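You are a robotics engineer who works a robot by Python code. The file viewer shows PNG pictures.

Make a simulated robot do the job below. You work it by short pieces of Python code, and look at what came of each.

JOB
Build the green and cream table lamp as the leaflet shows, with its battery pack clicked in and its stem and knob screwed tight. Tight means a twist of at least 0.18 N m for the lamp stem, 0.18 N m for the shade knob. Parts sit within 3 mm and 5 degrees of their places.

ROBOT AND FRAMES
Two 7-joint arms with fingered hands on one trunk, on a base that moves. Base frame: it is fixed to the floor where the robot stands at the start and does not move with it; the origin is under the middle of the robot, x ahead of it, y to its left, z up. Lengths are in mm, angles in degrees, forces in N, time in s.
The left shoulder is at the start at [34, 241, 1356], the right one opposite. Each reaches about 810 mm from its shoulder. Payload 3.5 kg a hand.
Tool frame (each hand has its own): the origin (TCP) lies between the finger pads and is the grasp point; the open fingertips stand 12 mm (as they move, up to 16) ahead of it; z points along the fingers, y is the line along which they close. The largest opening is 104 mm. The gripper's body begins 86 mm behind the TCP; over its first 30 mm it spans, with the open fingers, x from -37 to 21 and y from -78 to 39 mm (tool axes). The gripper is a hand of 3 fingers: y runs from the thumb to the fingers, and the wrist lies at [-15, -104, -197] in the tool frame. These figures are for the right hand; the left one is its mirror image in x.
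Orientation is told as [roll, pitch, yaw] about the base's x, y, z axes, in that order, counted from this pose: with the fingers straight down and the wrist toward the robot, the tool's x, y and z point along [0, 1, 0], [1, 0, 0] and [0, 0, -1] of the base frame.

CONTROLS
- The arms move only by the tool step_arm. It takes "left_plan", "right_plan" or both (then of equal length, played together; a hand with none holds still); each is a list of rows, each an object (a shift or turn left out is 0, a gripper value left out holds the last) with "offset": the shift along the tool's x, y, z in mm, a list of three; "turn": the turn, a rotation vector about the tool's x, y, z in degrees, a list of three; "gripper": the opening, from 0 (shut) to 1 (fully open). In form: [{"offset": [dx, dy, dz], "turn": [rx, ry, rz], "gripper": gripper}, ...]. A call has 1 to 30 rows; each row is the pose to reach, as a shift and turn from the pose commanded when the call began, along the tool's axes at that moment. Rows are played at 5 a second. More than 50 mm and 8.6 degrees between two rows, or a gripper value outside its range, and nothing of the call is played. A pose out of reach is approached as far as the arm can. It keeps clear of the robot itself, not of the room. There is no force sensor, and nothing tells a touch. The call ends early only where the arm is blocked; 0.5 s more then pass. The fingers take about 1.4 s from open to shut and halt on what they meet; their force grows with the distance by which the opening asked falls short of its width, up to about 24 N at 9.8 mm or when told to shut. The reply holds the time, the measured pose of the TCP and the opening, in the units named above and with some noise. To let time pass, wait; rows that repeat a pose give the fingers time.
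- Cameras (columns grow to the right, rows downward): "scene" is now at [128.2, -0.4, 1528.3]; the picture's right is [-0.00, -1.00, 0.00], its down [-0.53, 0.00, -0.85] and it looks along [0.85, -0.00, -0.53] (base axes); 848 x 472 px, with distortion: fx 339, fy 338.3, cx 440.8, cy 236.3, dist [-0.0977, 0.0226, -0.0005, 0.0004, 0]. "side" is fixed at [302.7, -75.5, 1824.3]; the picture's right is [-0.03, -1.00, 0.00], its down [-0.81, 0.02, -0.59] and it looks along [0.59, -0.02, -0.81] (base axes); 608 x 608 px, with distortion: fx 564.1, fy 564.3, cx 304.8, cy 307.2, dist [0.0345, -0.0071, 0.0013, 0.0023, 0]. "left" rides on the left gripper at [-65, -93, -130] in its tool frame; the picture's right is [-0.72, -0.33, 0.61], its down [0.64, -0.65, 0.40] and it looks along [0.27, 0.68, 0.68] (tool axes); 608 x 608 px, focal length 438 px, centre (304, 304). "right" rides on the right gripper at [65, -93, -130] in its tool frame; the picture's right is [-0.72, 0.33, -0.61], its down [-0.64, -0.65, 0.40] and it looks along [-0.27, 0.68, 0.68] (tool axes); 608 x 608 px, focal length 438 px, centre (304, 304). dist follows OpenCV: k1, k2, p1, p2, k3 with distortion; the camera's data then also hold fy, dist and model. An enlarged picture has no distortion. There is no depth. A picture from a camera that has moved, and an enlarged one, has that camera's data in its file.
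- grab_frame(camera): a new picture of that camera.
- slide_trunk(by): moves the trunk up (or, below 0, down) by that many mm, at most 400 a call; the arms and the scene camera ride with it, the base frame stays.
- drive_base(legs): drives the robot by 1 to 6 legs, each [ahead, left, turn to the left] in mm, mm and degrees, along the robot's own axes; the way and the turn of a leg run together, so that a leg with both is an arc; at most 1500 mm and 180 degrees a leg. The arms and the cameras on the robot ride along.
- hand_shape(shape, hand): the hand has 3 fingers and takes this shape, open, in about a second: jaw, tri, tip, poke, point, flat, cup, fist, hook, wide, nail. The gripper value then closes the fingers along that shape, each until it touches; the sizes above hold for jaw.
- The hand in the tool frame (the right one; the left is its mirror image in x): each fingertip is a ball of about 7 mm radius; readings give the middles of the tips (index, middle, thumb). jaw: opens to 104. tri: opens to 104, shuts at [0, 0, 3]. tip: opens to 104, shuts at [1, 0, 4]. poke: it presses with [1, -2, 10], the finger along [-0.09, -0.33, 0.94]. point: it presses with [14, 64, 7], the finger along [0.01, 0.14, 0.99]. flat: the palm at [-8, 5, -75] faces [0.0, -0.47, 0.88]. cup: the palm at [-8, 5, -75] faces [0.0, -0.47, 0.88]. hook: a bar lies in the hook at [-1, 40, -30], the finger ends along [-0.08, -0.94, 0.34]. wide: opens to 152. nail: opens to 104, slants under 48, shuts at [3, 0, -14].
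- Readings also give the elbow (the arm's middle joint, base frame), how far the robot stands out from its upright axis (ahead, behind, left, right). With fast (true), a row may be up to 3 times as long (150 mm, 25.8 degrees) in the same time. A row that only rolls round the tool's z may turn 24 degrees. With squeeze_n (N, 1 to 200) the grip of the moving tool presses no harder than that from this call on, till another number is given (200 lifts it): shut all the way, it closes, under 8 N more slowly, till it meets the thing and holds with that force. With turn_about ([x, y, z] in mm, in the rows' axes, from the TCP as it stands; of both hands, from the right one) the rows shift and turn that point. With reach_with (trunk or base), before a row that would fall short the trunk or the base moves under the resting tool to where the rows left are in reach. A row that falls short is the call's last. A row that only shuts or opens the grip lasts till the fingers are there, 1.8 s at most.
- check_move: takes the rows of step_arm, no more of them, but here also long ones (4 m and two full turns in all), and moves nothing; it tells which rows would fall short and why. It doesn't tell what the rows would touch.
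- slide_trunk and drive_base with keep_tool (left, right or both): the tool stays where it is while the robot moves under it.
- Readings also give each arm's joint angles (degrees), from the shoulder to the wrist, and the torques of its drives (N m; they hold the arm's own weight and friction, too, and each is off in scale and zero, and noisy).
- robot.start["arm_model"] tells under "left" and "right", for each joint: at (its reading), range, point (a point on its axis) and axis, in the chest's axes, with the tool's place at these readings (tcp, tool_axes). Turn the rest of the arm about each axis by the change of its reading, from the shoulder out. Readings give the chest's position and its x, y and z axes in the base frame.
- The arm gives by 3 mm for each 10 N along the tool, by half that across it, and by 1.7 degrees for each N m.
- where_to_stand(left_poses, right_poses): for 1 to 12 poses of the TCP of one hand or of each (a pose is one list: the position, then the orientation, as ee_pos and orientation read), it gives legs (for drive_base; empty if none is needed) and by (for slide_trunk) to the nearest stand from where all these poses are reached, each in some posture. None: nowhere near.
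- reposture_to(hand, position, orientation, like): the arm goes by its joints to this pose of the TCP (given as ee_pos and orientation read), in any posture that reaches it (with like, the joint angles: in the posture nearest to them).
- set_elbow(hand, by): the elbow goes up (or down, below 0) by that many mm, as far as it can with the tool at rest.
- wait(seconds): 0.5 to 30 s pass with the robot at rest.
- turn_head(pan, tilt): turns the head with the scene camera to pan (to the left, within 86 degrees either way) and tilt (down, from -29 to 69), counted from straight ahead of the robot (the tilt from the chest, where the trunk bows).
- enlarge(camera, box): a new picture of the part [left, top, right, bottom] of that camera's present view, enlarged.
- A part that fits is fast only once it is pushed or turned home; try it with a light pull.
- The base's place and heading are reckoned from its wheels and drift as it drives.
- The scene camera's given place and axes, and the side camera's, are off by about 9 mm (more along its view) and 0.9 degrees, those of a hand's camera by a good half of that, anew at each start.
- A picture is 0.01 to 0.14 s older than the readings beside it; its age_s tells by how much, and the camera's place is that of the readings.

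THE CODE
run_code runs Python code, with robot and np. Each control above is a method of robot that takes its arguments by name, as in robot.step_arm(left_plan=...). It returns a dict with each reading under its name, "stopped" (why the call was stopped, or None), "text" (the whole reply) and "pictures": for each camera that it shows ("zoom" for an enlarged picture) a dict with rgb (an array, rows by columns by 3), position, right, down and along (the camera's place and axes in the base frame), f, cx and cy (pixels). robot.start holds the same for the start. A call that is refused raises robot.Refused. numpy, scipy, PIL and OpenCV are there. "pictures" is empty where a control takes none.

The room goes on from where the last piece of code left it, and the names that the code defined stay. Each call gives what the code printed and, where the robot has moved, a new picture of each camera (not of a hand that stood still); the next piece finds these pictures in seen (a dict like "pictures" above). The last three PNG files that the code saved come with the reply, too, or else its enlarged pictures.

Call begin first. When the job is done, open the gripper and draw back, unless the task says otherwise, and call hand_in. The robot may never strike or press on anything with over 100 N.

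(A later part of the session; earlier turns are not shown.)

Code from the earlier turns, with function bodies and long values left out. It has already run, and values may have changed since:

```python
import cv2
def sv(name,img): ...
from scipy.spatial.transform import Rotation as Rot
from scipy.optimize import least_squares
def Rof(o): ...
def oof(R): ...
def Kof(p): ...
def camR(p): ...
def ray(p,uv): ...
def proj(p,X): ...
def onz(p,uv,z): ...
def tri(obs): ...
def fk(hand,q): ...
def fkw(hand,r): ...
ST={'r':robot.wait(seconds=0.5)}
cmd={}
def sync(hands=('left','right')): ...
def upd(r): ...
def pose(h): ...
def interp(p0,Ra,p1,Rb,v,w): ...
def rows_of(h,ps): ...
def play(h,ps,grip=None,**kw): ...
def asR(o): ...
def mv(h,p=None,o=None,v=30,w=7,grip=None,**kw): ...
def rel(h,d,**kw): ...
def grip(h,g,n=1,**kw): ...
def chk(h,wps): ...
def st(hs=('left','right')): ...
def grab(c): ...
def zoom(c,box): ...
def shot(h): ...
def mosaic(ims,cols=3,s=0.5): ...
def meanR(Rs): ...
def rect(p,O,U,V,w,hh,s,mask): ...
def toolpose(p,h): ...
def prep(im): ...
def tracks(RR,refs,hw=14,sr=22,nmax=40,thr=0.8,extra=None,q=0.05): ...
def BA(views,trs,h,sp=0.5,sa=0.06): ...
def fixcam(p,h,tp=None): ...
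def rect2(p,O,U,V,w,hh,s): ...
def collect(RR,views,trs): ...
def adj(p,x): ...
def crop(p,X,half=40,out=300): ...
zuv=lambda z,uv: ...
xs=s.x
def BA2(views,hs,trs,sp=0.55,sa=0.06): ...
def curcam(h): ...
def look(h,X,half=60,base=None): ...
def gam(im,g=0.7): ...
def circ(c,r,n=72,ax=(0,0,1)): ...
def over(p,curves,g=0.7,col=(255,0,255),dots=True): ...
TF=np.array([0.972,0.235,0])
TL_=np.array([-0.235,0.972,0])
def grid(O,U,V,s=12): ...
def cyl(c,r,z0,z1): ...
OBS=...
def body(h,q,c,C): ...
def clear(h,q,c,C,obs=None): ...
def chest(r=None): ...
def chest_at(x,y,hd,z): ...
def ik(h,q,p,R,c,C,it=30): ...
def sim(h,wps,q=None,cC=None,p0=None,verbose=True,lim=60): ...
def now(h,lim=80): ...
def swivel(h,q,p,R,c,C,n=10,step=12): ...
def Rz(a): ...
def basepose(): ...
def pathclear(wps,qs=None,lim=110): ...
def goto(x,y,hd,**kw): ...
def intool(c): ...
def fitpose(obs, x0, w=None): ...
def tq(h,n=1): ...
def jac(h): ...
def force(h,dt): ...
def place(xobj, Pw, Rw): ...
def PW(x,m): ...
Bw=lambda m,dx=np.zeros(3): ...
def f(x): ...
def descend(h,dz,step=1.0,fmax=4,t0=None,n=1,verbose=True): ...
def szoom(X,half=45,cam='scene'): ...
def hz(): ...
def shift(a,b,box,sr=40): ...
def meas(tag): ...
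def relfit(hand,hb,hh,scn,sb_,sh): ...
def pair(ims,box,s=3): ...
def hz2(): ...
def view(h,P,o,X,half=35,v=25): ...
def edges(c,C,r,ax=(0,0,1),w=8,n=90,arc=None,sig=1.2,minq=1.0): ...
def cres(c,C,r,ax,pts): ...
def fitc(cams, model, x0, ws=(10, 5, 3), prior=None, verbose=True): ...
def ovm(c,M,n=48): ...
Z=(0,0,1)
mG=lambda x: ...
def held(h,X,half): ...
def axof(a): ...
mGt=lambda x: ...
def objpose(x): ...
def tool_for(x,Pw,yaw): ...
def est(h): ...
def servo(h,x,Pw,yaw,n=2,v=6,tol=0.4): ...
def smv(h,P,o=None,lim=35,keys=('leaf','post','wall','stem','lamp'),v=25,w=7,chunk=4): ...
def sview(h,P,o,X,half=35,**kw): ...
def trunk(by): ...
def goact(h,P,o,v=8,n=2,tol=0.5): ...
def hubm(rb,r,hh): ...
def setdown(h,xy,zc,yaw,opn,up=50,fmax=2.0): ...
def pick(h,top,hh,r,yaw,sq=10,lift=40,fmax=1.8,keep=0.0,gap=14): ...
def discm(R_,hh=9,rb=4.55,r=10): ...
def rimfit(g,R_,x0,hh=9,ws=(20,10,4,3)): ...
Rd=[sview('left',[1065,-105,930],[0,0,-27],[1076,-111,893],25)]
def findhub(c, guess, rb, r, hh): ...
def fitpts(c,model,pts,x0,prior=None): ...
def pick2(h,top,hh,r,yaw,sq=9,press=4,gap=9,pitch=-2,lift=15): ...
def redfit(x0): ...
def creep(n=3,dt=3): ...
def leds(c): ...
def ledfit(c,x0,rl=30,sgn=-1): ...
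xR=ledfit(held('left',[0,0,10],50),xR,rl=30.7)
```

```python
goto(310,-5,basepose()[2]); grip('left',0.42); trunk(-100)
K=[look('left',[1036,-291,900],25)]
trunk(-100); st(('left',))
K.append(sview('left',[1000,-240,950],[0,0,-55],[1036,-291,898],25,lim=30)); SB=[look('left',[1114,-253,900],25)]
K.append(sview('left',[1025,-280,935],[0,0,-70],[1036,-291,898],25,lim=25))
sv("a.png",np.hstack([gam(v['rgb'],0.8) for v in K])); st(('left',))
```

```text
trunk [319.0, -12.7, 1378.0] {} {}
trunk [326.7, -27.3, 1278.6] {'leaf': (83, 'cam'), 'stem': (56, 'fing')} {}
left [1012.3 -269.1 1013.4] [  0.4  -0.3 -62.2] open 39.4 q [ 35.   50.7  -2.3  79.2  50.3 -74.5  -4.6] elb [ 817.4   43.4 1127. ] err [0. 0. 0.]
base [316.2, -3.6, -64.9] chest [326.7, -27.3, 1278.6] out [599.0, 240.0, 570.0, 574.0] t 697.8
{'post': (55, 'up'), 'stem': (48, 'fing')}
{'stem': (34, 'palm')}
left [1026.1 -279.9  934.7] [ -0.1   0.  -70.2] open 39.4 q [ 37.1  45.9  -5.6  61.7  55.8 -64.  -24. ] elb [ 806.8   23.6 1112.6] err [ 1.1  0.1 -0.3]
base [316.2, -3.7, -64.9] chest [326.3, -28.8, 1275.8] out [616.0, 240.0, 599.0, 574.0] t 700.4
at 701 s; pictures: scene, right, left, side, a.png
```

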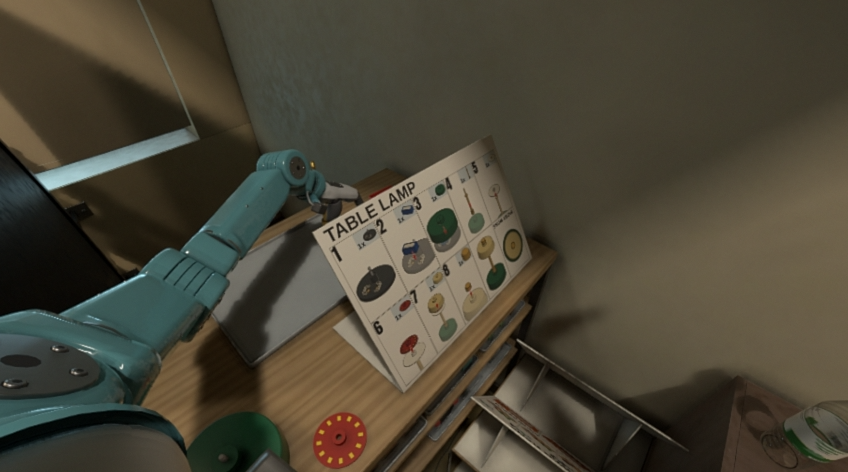

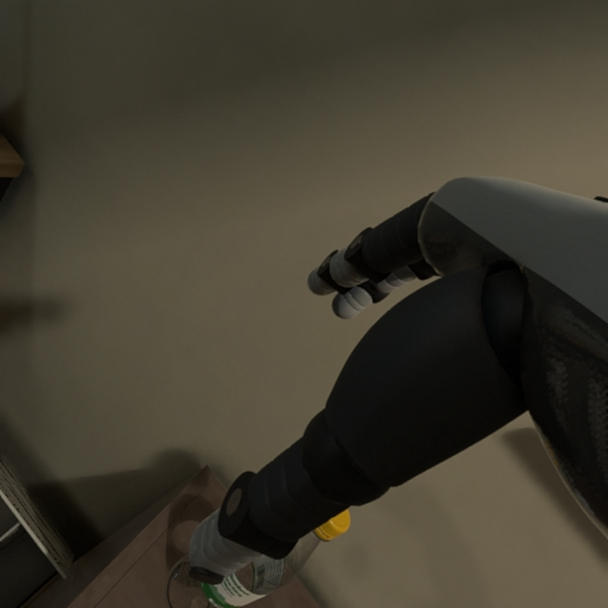

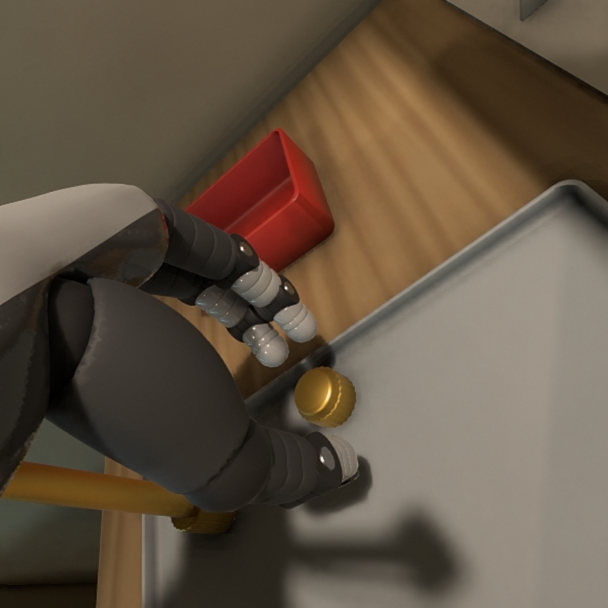

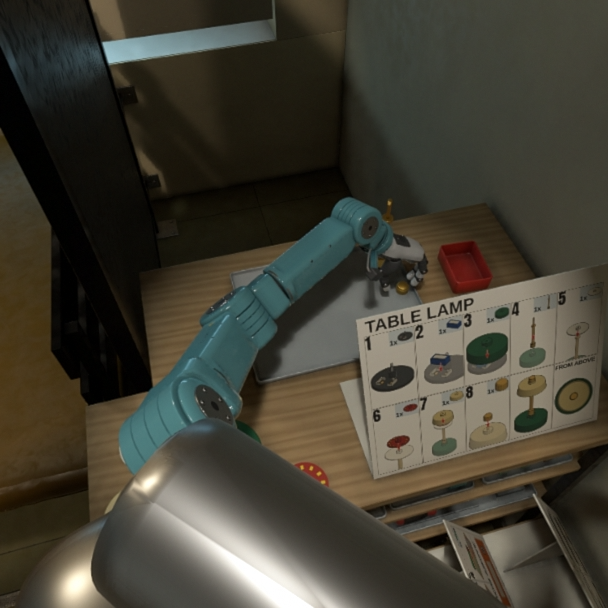

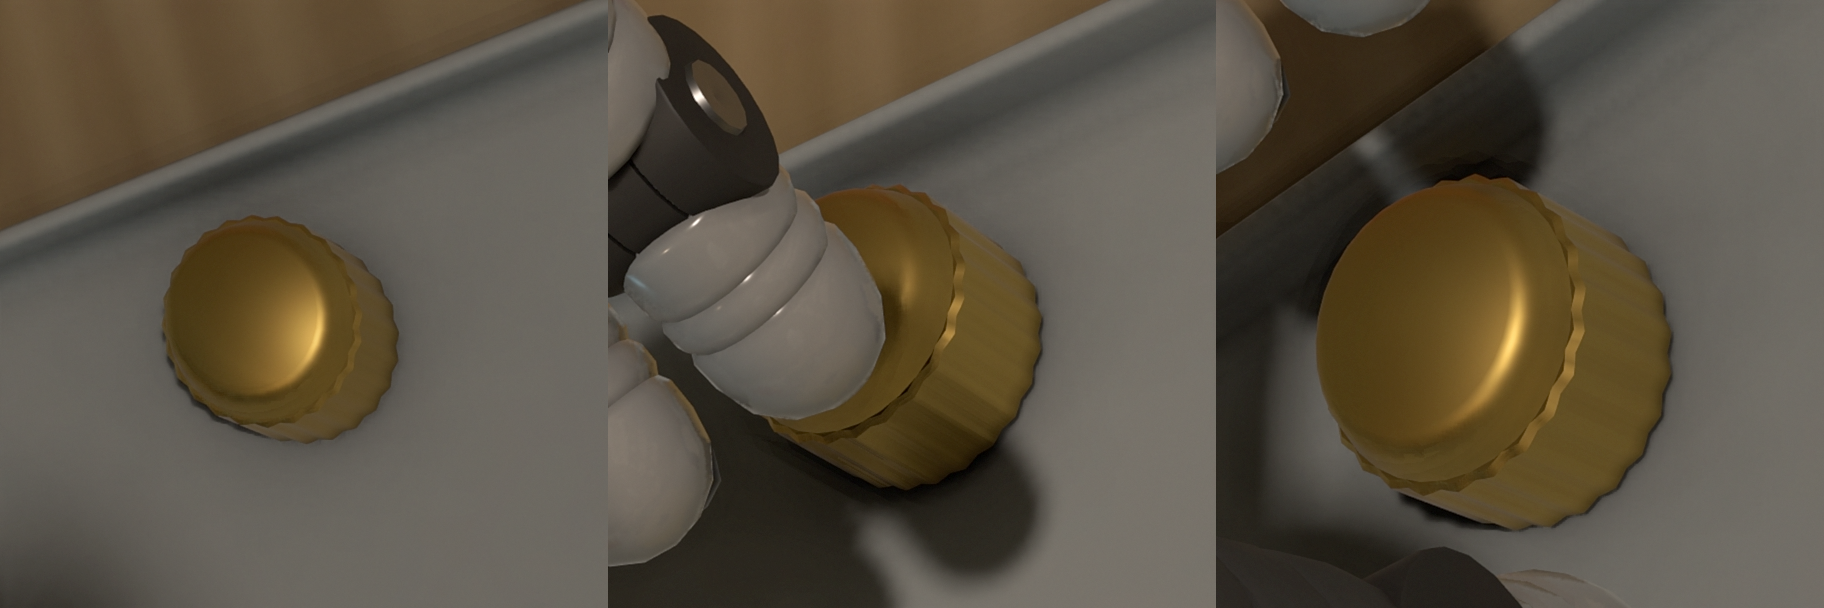

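```python
def fitpts2(obs,model,x0,prior=None):
    f=lambda y:np.concatenate([cres(c,*model(y)[i][:3],np.array(p,float).reshape(-1,2)) for c,i,p in obs]+([prior(y)] if prior else []))
    s=least_squares(f,np.array(x0,float)); print('pts fit',np.round(s.x,2).tolist(),np.round(np.abs(s.fun).max(),1)); return s.x
mK=lambda x:[(x[:3],x[3],Z,None),(x[:3]+[0,0,x[4]],x[3],Z,None)]
o2=np.array([608,0]);o3=np.array([1216,0])
obs=[(K[0],0,[(384,285),(397,325),(396,365),(379,406),(350,430),(305,441)]),(K[0],1,[(163,315),(172,272),(200,234),(245,217),(288,221),(330,246),(357,290),(360,335),(343,380),(305,415),(262,425),(192,394),(170,358)]),
(K[1],0,np.array([(1025,272),(1040,320),(1035,365),(1015,415),(975,460),(930,483),(890,487)])-o2),(K[1],1,np.array([(900,186),(940,205),(962,255),(958,315),(925,375),(880,415),(830,440),(785,432)])-o2),
(K[2],0,np.array([(1645,262),(1668,325),(1667,385),(1645,445),(1605,500),(1555,525),(1510,528)])-o3),(K[2],1,np.array([(1478,176),(1540,193),(1575,250),(1583,320),(1558,395),(1515,455),(1455,487),(1395,488),(1345,445)])-o3)]
xk=fitpts2(obs,mK,[1036,-291,884.5,12,15])
xk2=fitpts2(obs,mK,xk,prior=lambda y:np.array([(y[2]-884.3)*10]))
sv("a.png",np.hstack([ovm(K[2],mK(xk2)),gam(SB[0]['rgb'])]))
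```

```text
pts fit [1041.89, -290.15, 887.62, 13.15, 13.11] 5.6
pts fit [1042.89, -290.8, 885.6, 13.13, 13.52] 13.0
at 701 s; pictures: a.png
```

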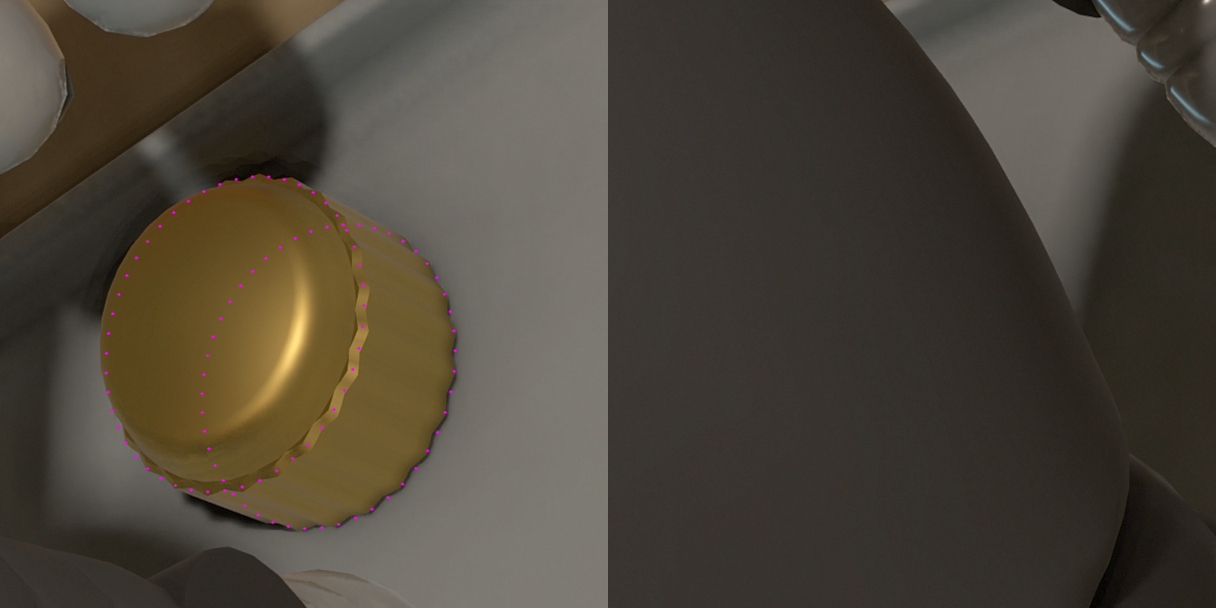

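```python
for uv,z in [((330,105),885),((110,265),885),((250,60),890)]: print((onz(K[2],uv,z)-xk2[:3])@TL_)
OBS['stem']=cyl((1120,-252),12,887,1075)
grip('left',0.34)
c,C=chest(); q,e=ik('left',ST['r']['left_joint angles'],np.array([1043,-291,899.]),Rof([0,0,-66]),c,C); print(q,{n:v for n,v in clear('left',q,c,C).items() if v[0]<80})
goact('left',[1042.8,-290.6,920],[0,0,-66],v=10)
mv('left',np.r_[cmd['left'][0][:2],904],None,v=5); t0,Fz=descend('left',5,step=1,fmax=2.5,n=2)
```

```text
-23.45638267354384
-22.255817872768144
-28.998524901112674
[ 42.6  41.6  -7.7  48.9  52.6 -57.4 -26.7] {'table': (57, 'fing'), 'stem': (29, 'palm')}
1 cmd z 903.0 at [1042.3 -291.8  905.2] F [ 1.1 -0.4 -1.4]
2 cmd z 902.0 at [1042.8 -291.5  903.4] F [ 1.6 -0.5 -4.2]
at 707 s; pictures: scene, left, side
```

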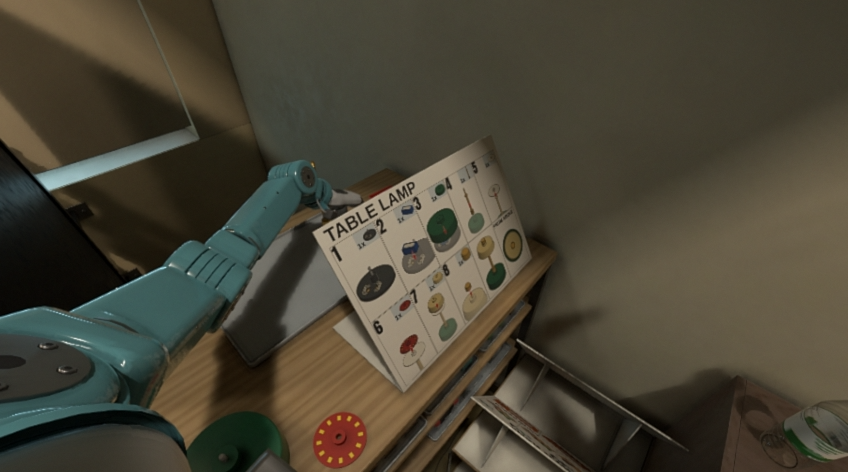

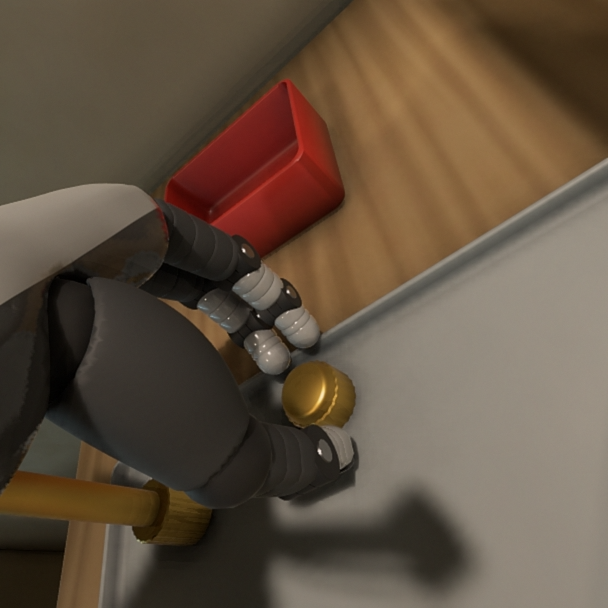

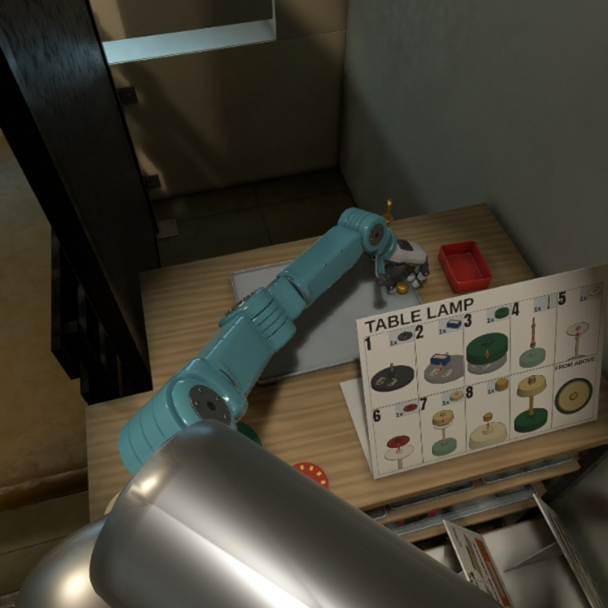

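```python
rel('left',[0,0,1.8]); grip('left',0.0,squeeze_n=4); print(ST['r']['left_opening'])
rel('left',TL_*14-TF*6,v=3); grip('left',0.32); robot.wait(seconds=0.5)
kz=look('left',cmd['left'][0]-[0,0,8],25)
mK2=lambda x:[(np.r_[x[:2],885.6],13.13,Z,'near'),(np.r_[x[:2],885.6+13.5],13.13,Z,'near')]
xk3=fitc([kz],mK2,(xk2[:3]+TL_*14-TF*6)[:2],ws=(30,15,8)); sv("a.png",ovm(kz,mK2(xk3))); print(est('left')[0],now('left'))
```

```text
25.7
fit [1034.03, -280.15] n [[31, 39]] med 2.54
[1032.9 -278.7  903.2] {'table': (62, 'fing'), 'stem': (37, 'palm')}
at 713 s; pictures: scene, left, side, a.png
```

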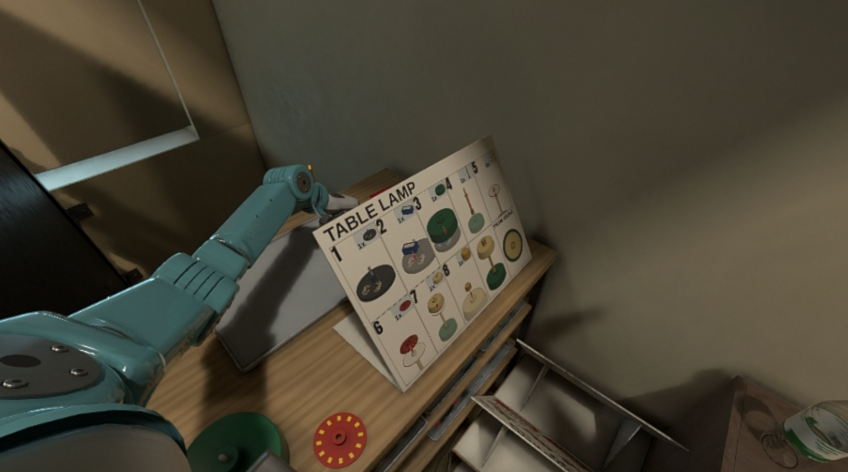

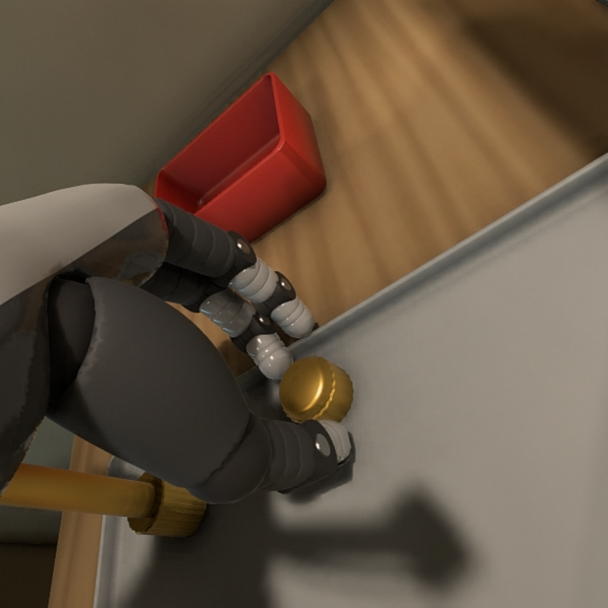

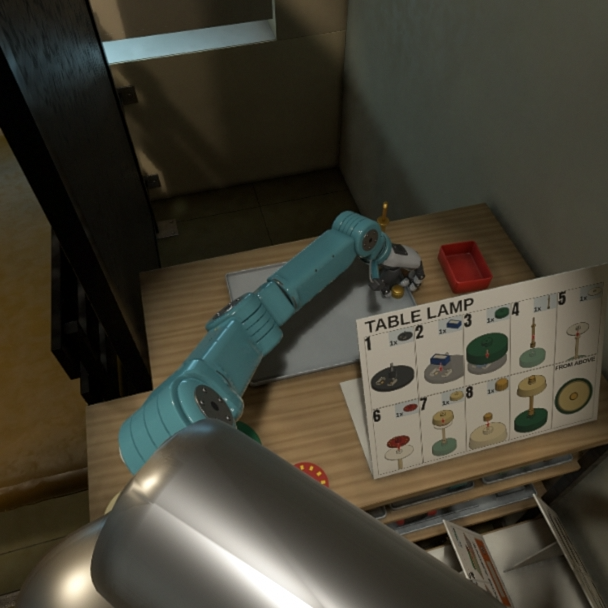

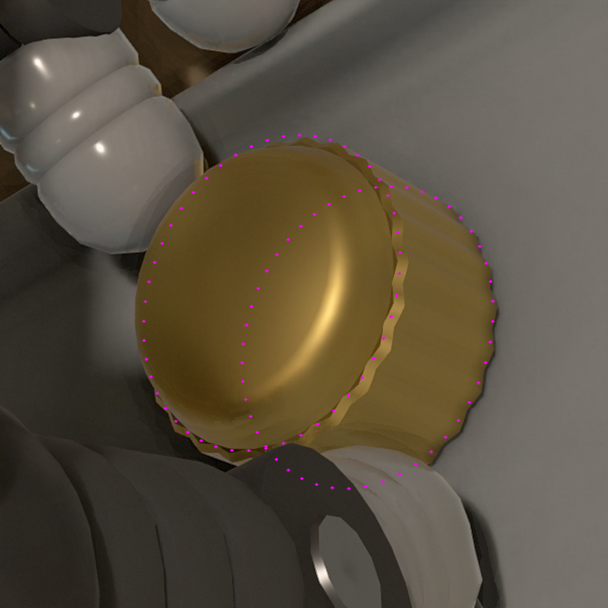

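```python
print(ST['r']['left_fingertips'])
rel('left',[0,0,8],v=2); rel('left',[0,0,24],v=10); mv('left',[1030,-272,935],[0,0,-76],v=10); robot.wait(seconds=0.5)
kz=look('left',[1034,-285,893],35); xk3=fitc([kz],mK2,xk3,ws=(20,10,6)); sv("a.png",ovm(kz,mK2(xk3)))
zt2=adj(zoom('side',[220,180,440,400]),xs); sv("b.png",zt2['rgb']); print(ST['r']['left_fingertips'])
```

```text
[[-8.8, 31.7, 4.8], [8.4, 22.2, 4.0], [0.3, -23.1, 3.5]]
fit [1032.91, -279.98] n [[41, 36]] med 1.25
[[-8.6, 22.9, 4.0], [7.8, 23.4, 4.2], [0.4, -23.6, 2.9]]
at 716 s; pictures: scene, left, side, a.png, b.png
```

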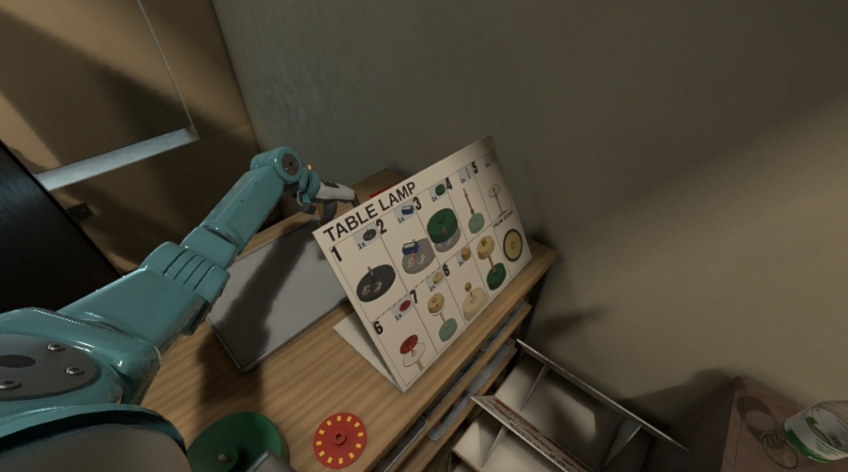

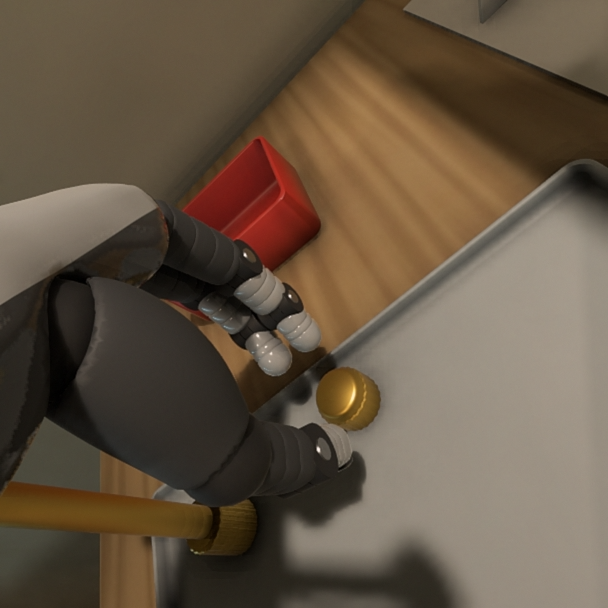

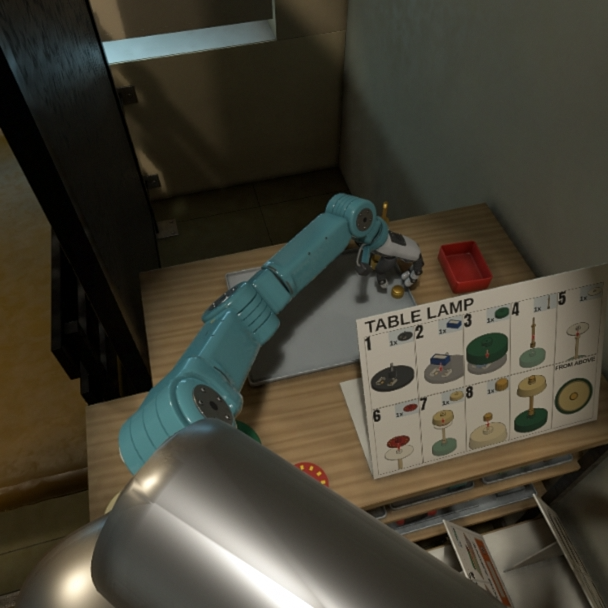

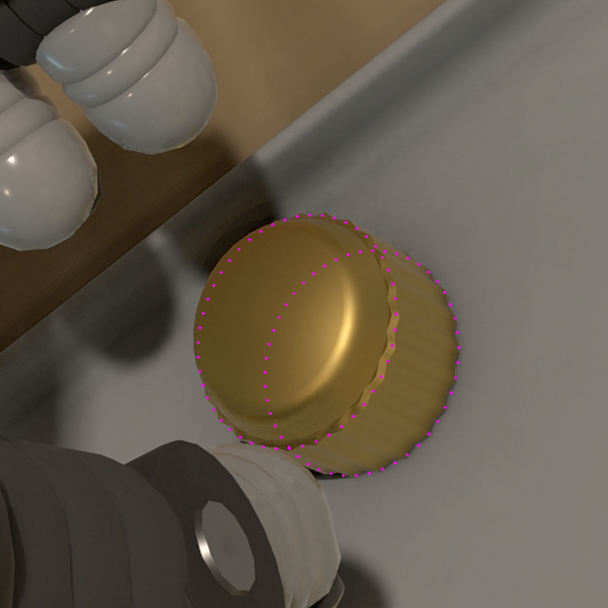

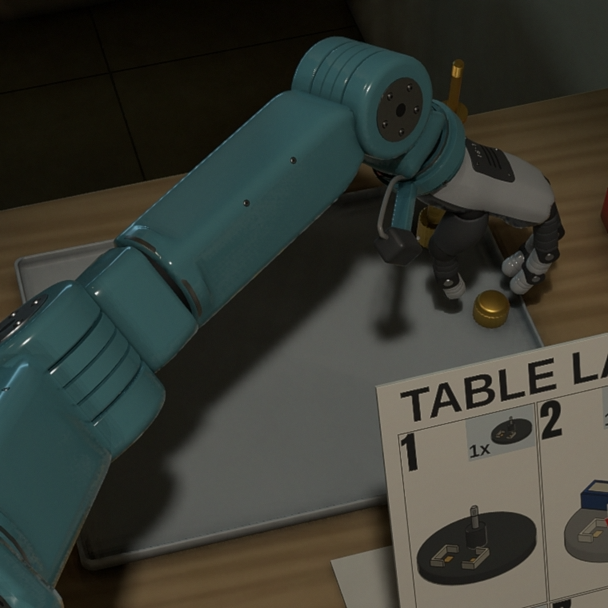

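```python
grip('left',0.26); print(ST['r']['left_opening'],ST['r']['left_fingertips'])
OBS['stem']=cyl((1112,-242),12,887,1075)
Pk=np.r_[xk3,0]+TL_*1.2
goact('left',[Pk[0],Pk[1],918],[0,0,-76],v=8,n=3,tol=0.4)
mv('left',np.r_[cmd['left'][0][:2],908],None,v=4); t0,Fz=descend('left',10,step=1,fmax=2.2,n=3); print(ST['r']['left_fingertips'])
sv("a.png",gam(look('left',cmd['left'][0]-[0,0,5],28)['rgb']))
```

```text
27.0 [[-9.4, 19.1, 4.3], [7.8, 20.8, 4.2], [0.0, -21.1, 2.8]]
1 cmd z 907.0 at [1032.8 -278.6  906.2] F [ 0.1 -0.1 -0.6]
2 cmd z 906.0 at [1033.1 -277.3  904.8] F [-0.   0.3 -0.2]
3 cmd z 905.0 at [1033.4 -277.6  902.8] F [-0.1  0.2 -1. ]
4 cmd z 904.0 at [1032.1 -277.5  901.7] F [-0.1  0.1 -1. ]
5 cmd z 903.0 at [1032.2 -277.5  901.4] F [-0.4 -0.3 -1.5]
6 cmd z 902.0 at [1032.5 -276.8  901.6] F [ 0.1 -0.5 -2.7]
[[-8.7, 20.7, 3.6], [9.5, 20.2, 3.8], [0.4, -22.0, 2.2]]
at 729 s; pictures: scene, left, side, a.png
```

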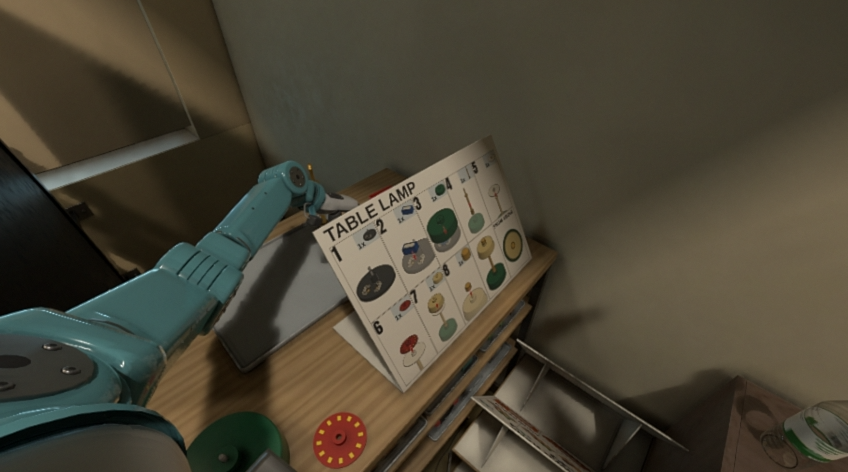

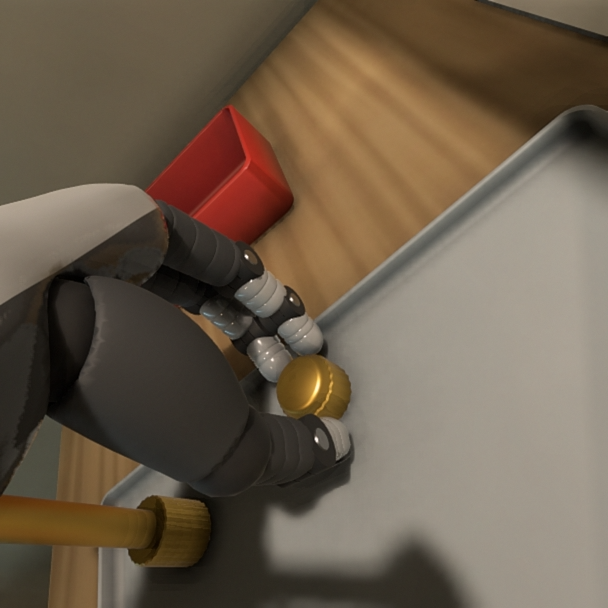

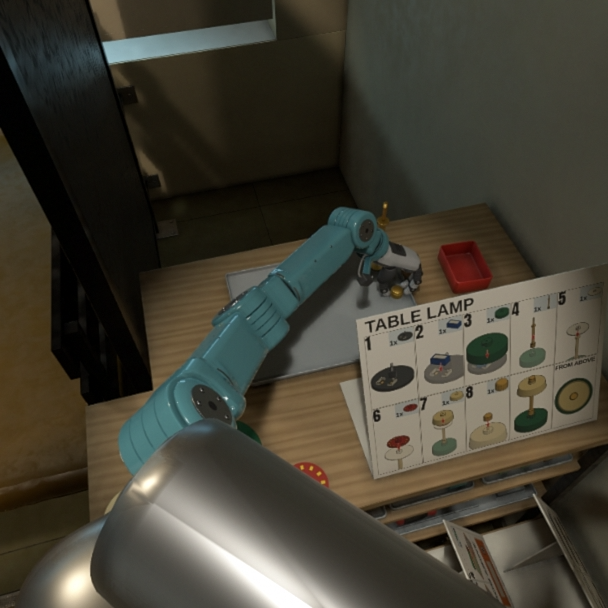

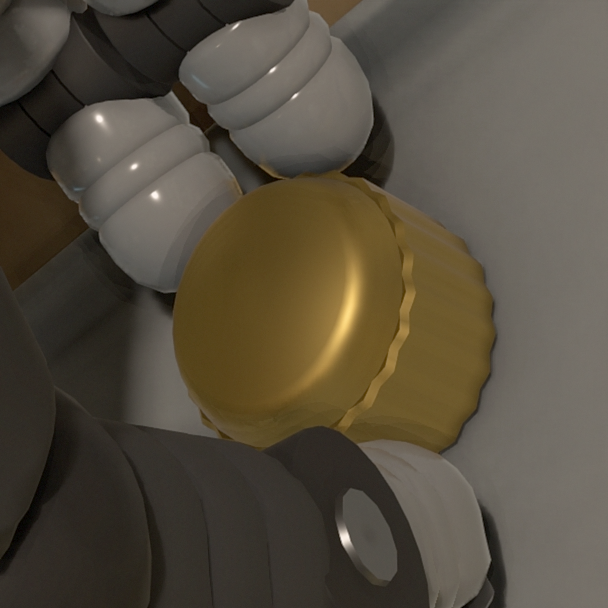

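```python
rel('left',[0,0,0.7]); grip('left',0.0,n=3,squeeze_n=6); print(ST['r']['left_opening'],ST['r']['left_fingertips'])
rel('left',[0,0,6],v=2); print(ST['r']['left_opening'],ST['r']['left_fingertips'])
sv("a.png",gam(look('left',cmd['left'][0]-[0,0,5],28)['rgb']))
```

```text
20.0 [[-9.4, 18.1, 4.2], [9.1, 18.0, 4.6], [-0.4, -16.6, 3.0]]
19.7 [[-9.4, 18.1, 4.2], [9.1, 18.0, 4.6], [0.1, -18.3, 2.9]]
at 731 s; pictures: scene, left, side, a.png
```

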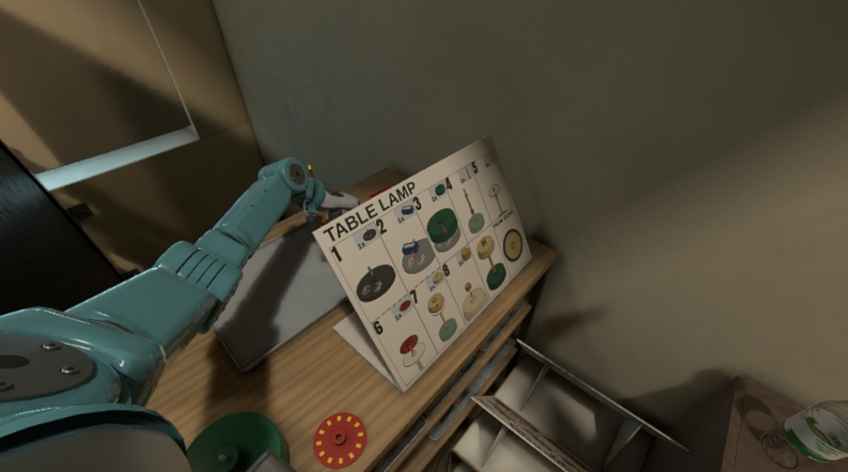

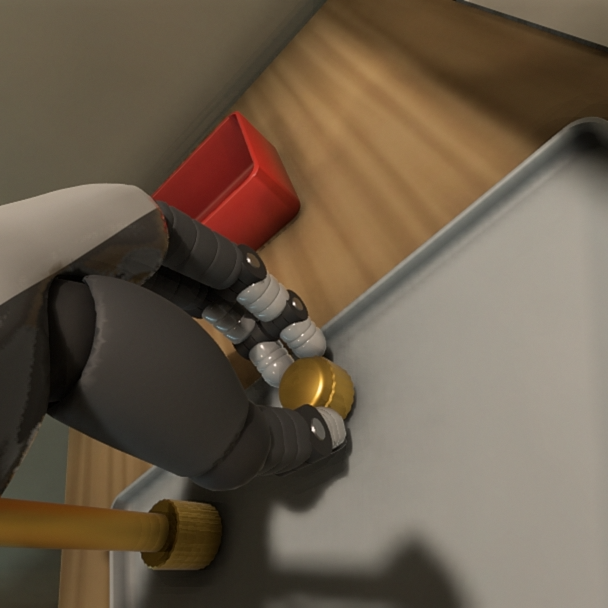

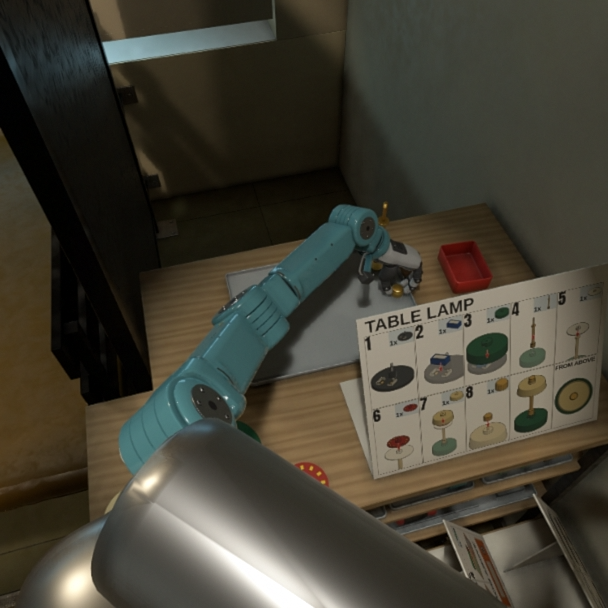

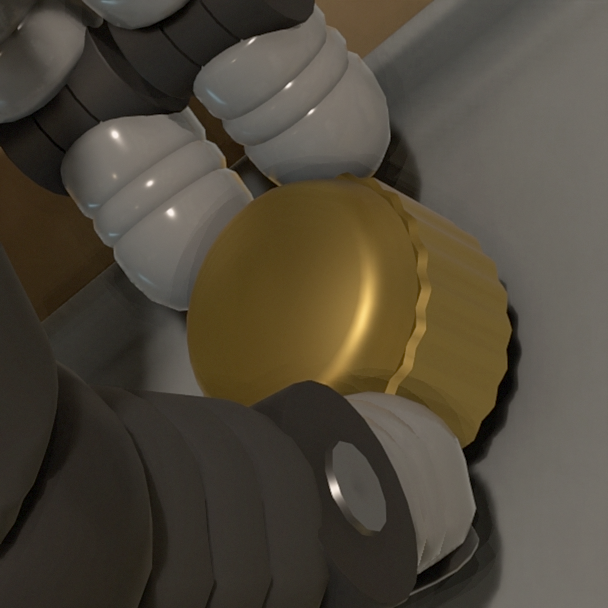

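```python
rel('left',TL_*30-TF*25,v=8); rel('left',[0,0,-2]); t0,Fz=descend('left',9,step=1,fmax=2.2,n=3)
rel('left',[0,0,0.8]); grip('left',0.33)
t0,Fz=descend('left',4.5,step=1.5,fmax=2.5,n=2)
grip('left',0.0,n=3,squeeze_n=9); print(ST['r']['left_opening'],ST['r']['left_fingertips'])
rel('left',[0,0,12],v=4); rel('left',[0,0,40],v=12)
kh=held('left',[0,0,5],25); sv("a.png",gam(kh['rgb'])); st(('left',))
```

```text
1 cmd z 905.7 at [1002.1 -255.4  904.4] F [-0.   0.1  0.2]
2 cmd z 904.7 at [1002.3 -254.5  903.6] F [-0.1  0.2  0.3]
3 cmd z 903.7 at [1002.3 -254.5  903.6] F [-0.2 -0.   0. ]
4 cmd z 902.7 at [1002.2 -255.2  902.1] F [-0.2  0.3  0.5]
5 cmd z 901.7 at [1001.3 -255.1  900.9] F [-0.6  0.9 -0.5]
6 cmd z 900.7 at [1001.1 -255.   900.8] F [-0.1  0.5 -2. ]
7 cmd z 899.7 at [1001.2 -254.2  900.6] F [ 0.   0.  -3.8]
1.5 cmd z 899.0 at [1001.6 -254.4  898.5] F [ 0.  -0.4 -0.1]
3.0 cmd z 897.5 at [1001.6 -255.2  896.5] F [ 0.1 -0.2 -0.6]
4.5 cmd z 896.0 at [1001.8 -255.2  896.1] F [ 0.2 -0.8 -3.3]
20.1 [[-9.2, 15.8, 3.8], [9.4, 15.3, 3.6], [0.0, -19.2, 2.6]]
left [1002.9 -256.4  947.3] [ -0.1  -0.1 -76. ] open 19.9 q [ 28.8  49.6  -1.5  72.2  61.2 -67.3 -25.2] elb [ 809.4   57.8 1109.4] err [ 1.6 -0.9 -0.7]
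base [316.2, -3.7, -64.9] chest [326.7, -28.5, 1278.0] out [577.0, 240.0, 599.0, 574.0] t 753.5
at 754 s; pictures: scene, left, side, a.png
```

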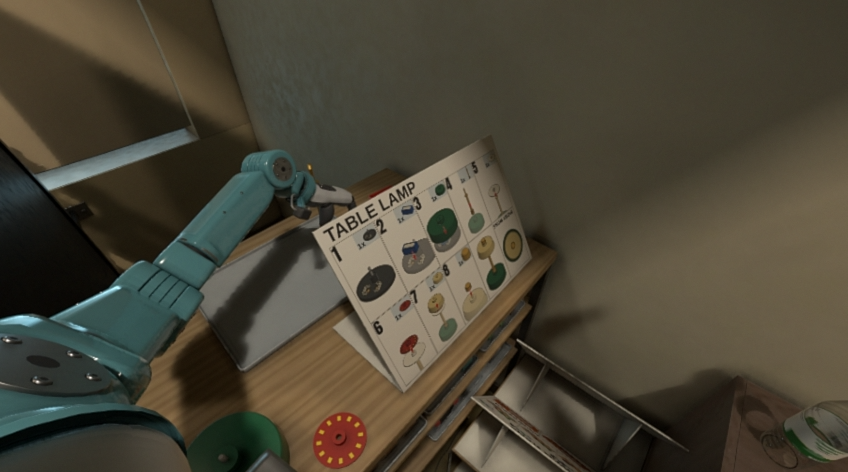

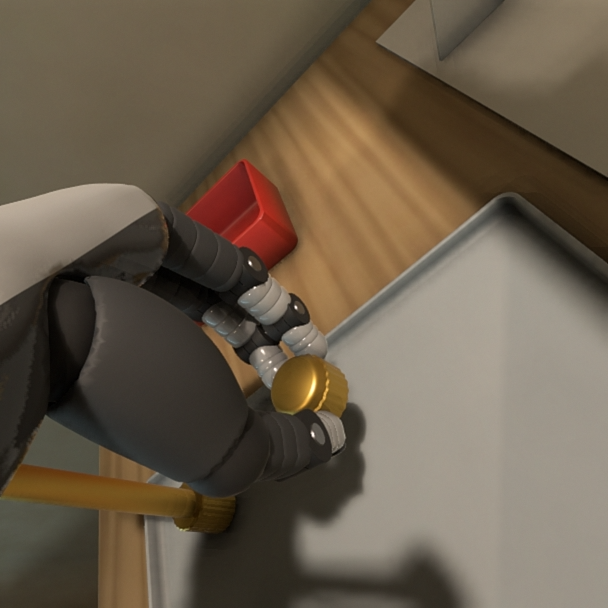

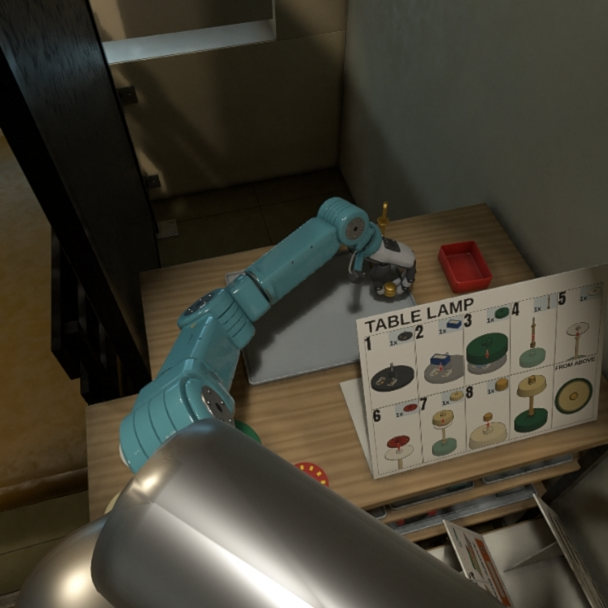

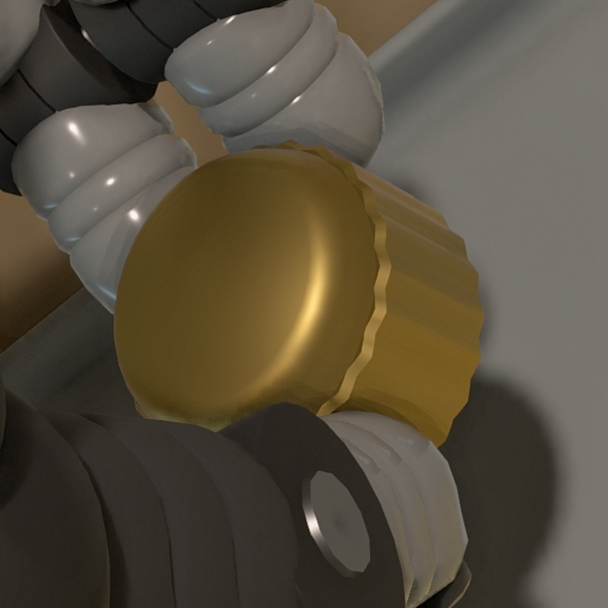

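```python
smv('left',[1000,-262,1005],v=15,lim=30); trunk(205)
pathclear([(40,0,basepose()[2])])
goto(40,0,basepose()[2]); smv('left',[665,-160,1215],[0,0,-65],v=20); st(('left',))
pathclear([(40,0,-28)])
goto(40,0,-28); trunk(-150); st(('left',)); print(onz(curcam('left'),proj(curcam('left'),[671,63,947]),947))
```

```text
trunk [316.3, -5.7, 1482.0] {'post': (89, 'up')} {}
[ 40.    0.  -64.9] {'l:leaf': (99, 'fing'), 'l:post': (89, 'up')} L tcp [ 724.  -257.5 1206.4]
left [ 666.6 -159.9 1214.2] [ -0.2   0.1 -65.1] open 20.1 q [ -1.5  57.1  19.9 101.6  59.7 -74.1  -0.7] elb [ 496.8  171.3 1326.9] err [ 1.6  0.1 -0.8]
base [26.6, 0.1, -65.2] chest [29.8, -3.8, 1481.8] out [505.0, 240.0, 586.0, 567.0] t 762.2
[ 40.   0. -28.] {'l:post': (85, 'fing')} L tcp [ 646.6  259.3 1213.3]
trunk [55.8, -7.9, 1332.4] {} {}
left [ 642.4  268.5 1065.1] [ -0.1   0.1 -26.8] open 20.1 q [ -4.7  57.9  23.9 104.6  60.8 -73.4   0.5] elb [ 307.5  430.3 1179.5] err [0. 0. 0.]
base [39.1, 1.0, -26.9] chest [55.8, -7.9, 1332.4] out [504.0, 240.0, 588.0, 571.0] t 767.2
[671.  63. 947.]
at 767 s; pictures: scene, right, left, side
```

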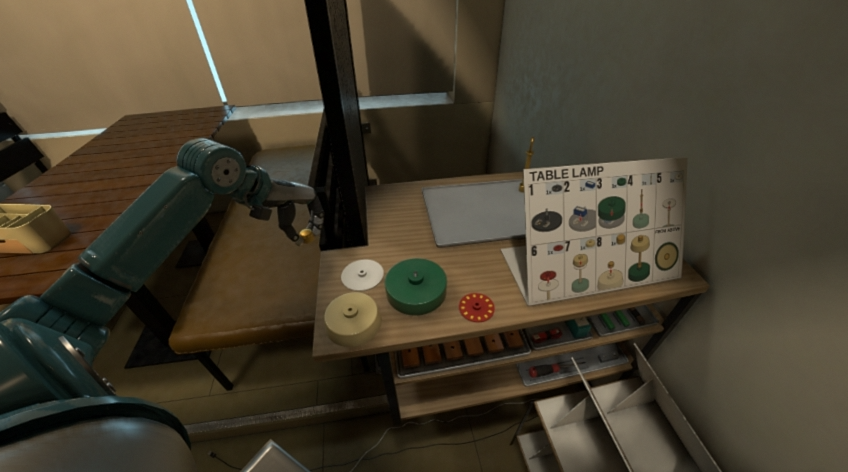

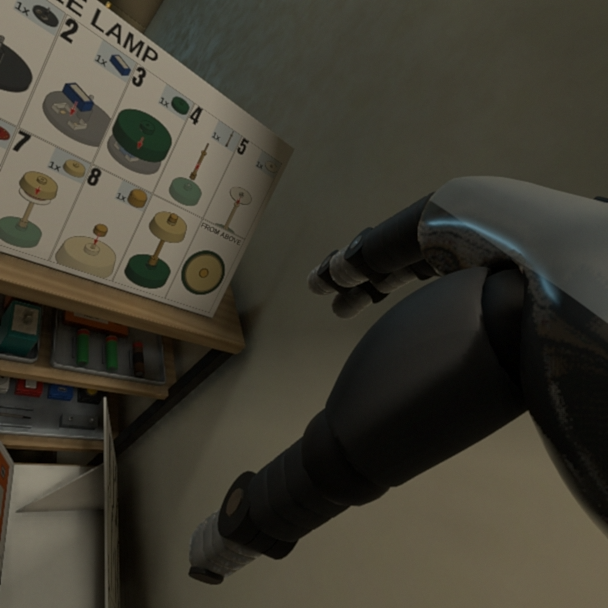

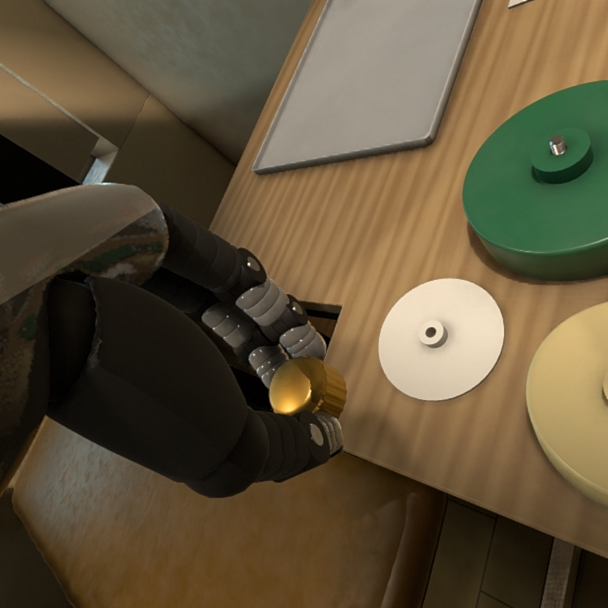

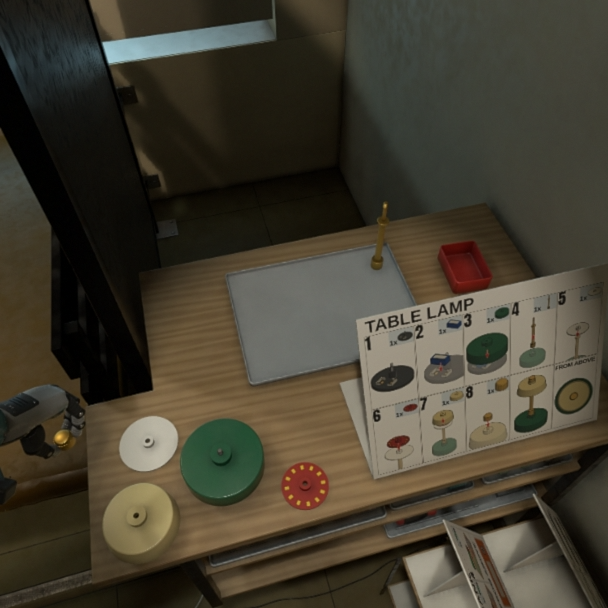

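```python
c_=curcam('left'); print(onz(c_,(556,142),947.3),onz(c_,(430,331),893.5),onz(c_,(345,450),881.5),onz(c_,(600,561),881.5),onz(c_,(526,400),883))
def setdown(h,xy,zc,yaw,opn,up=50,fmax=2.6):
    smv(h,[xy[0],xy[1],zc+25],[0,0,yaw],keys=('leaf','post','wall'),v=20); mv(h,[xy[0],xy[1],zc+4],None,v=7)
    t0,Fz=descend(h,11,step=1,fmax=fmax,n=3,verbose=False); print('touch',cmd[h][0],est(h)[0],Fz)
    if -Fz[2]<fmax: raise RuntimeError('no touch')
    rel(h,[0,0,max(0,-Fz[2]/2.0-0.3)]); grip(h,opn); rel(h,[0,0,10],v=5); rel(h,[0,0,up-10],v=20)
smv('left',[652,246,975],[0,0,-45])
setdown('left',(652,246),893,-45,0.33,up=90)
```

```text
[664.7  64.7 947.3] [710.8 198.5 893.5] [733.3 314.1 881.5] [561.7 275.3 881.5] [630.5 214.3 883. ]
touch [652. 246. 891.] [651.5 245.2 892.4] [-1.5 -0.7 -4. ]
at 784 s; pictures: scene, left, side
```

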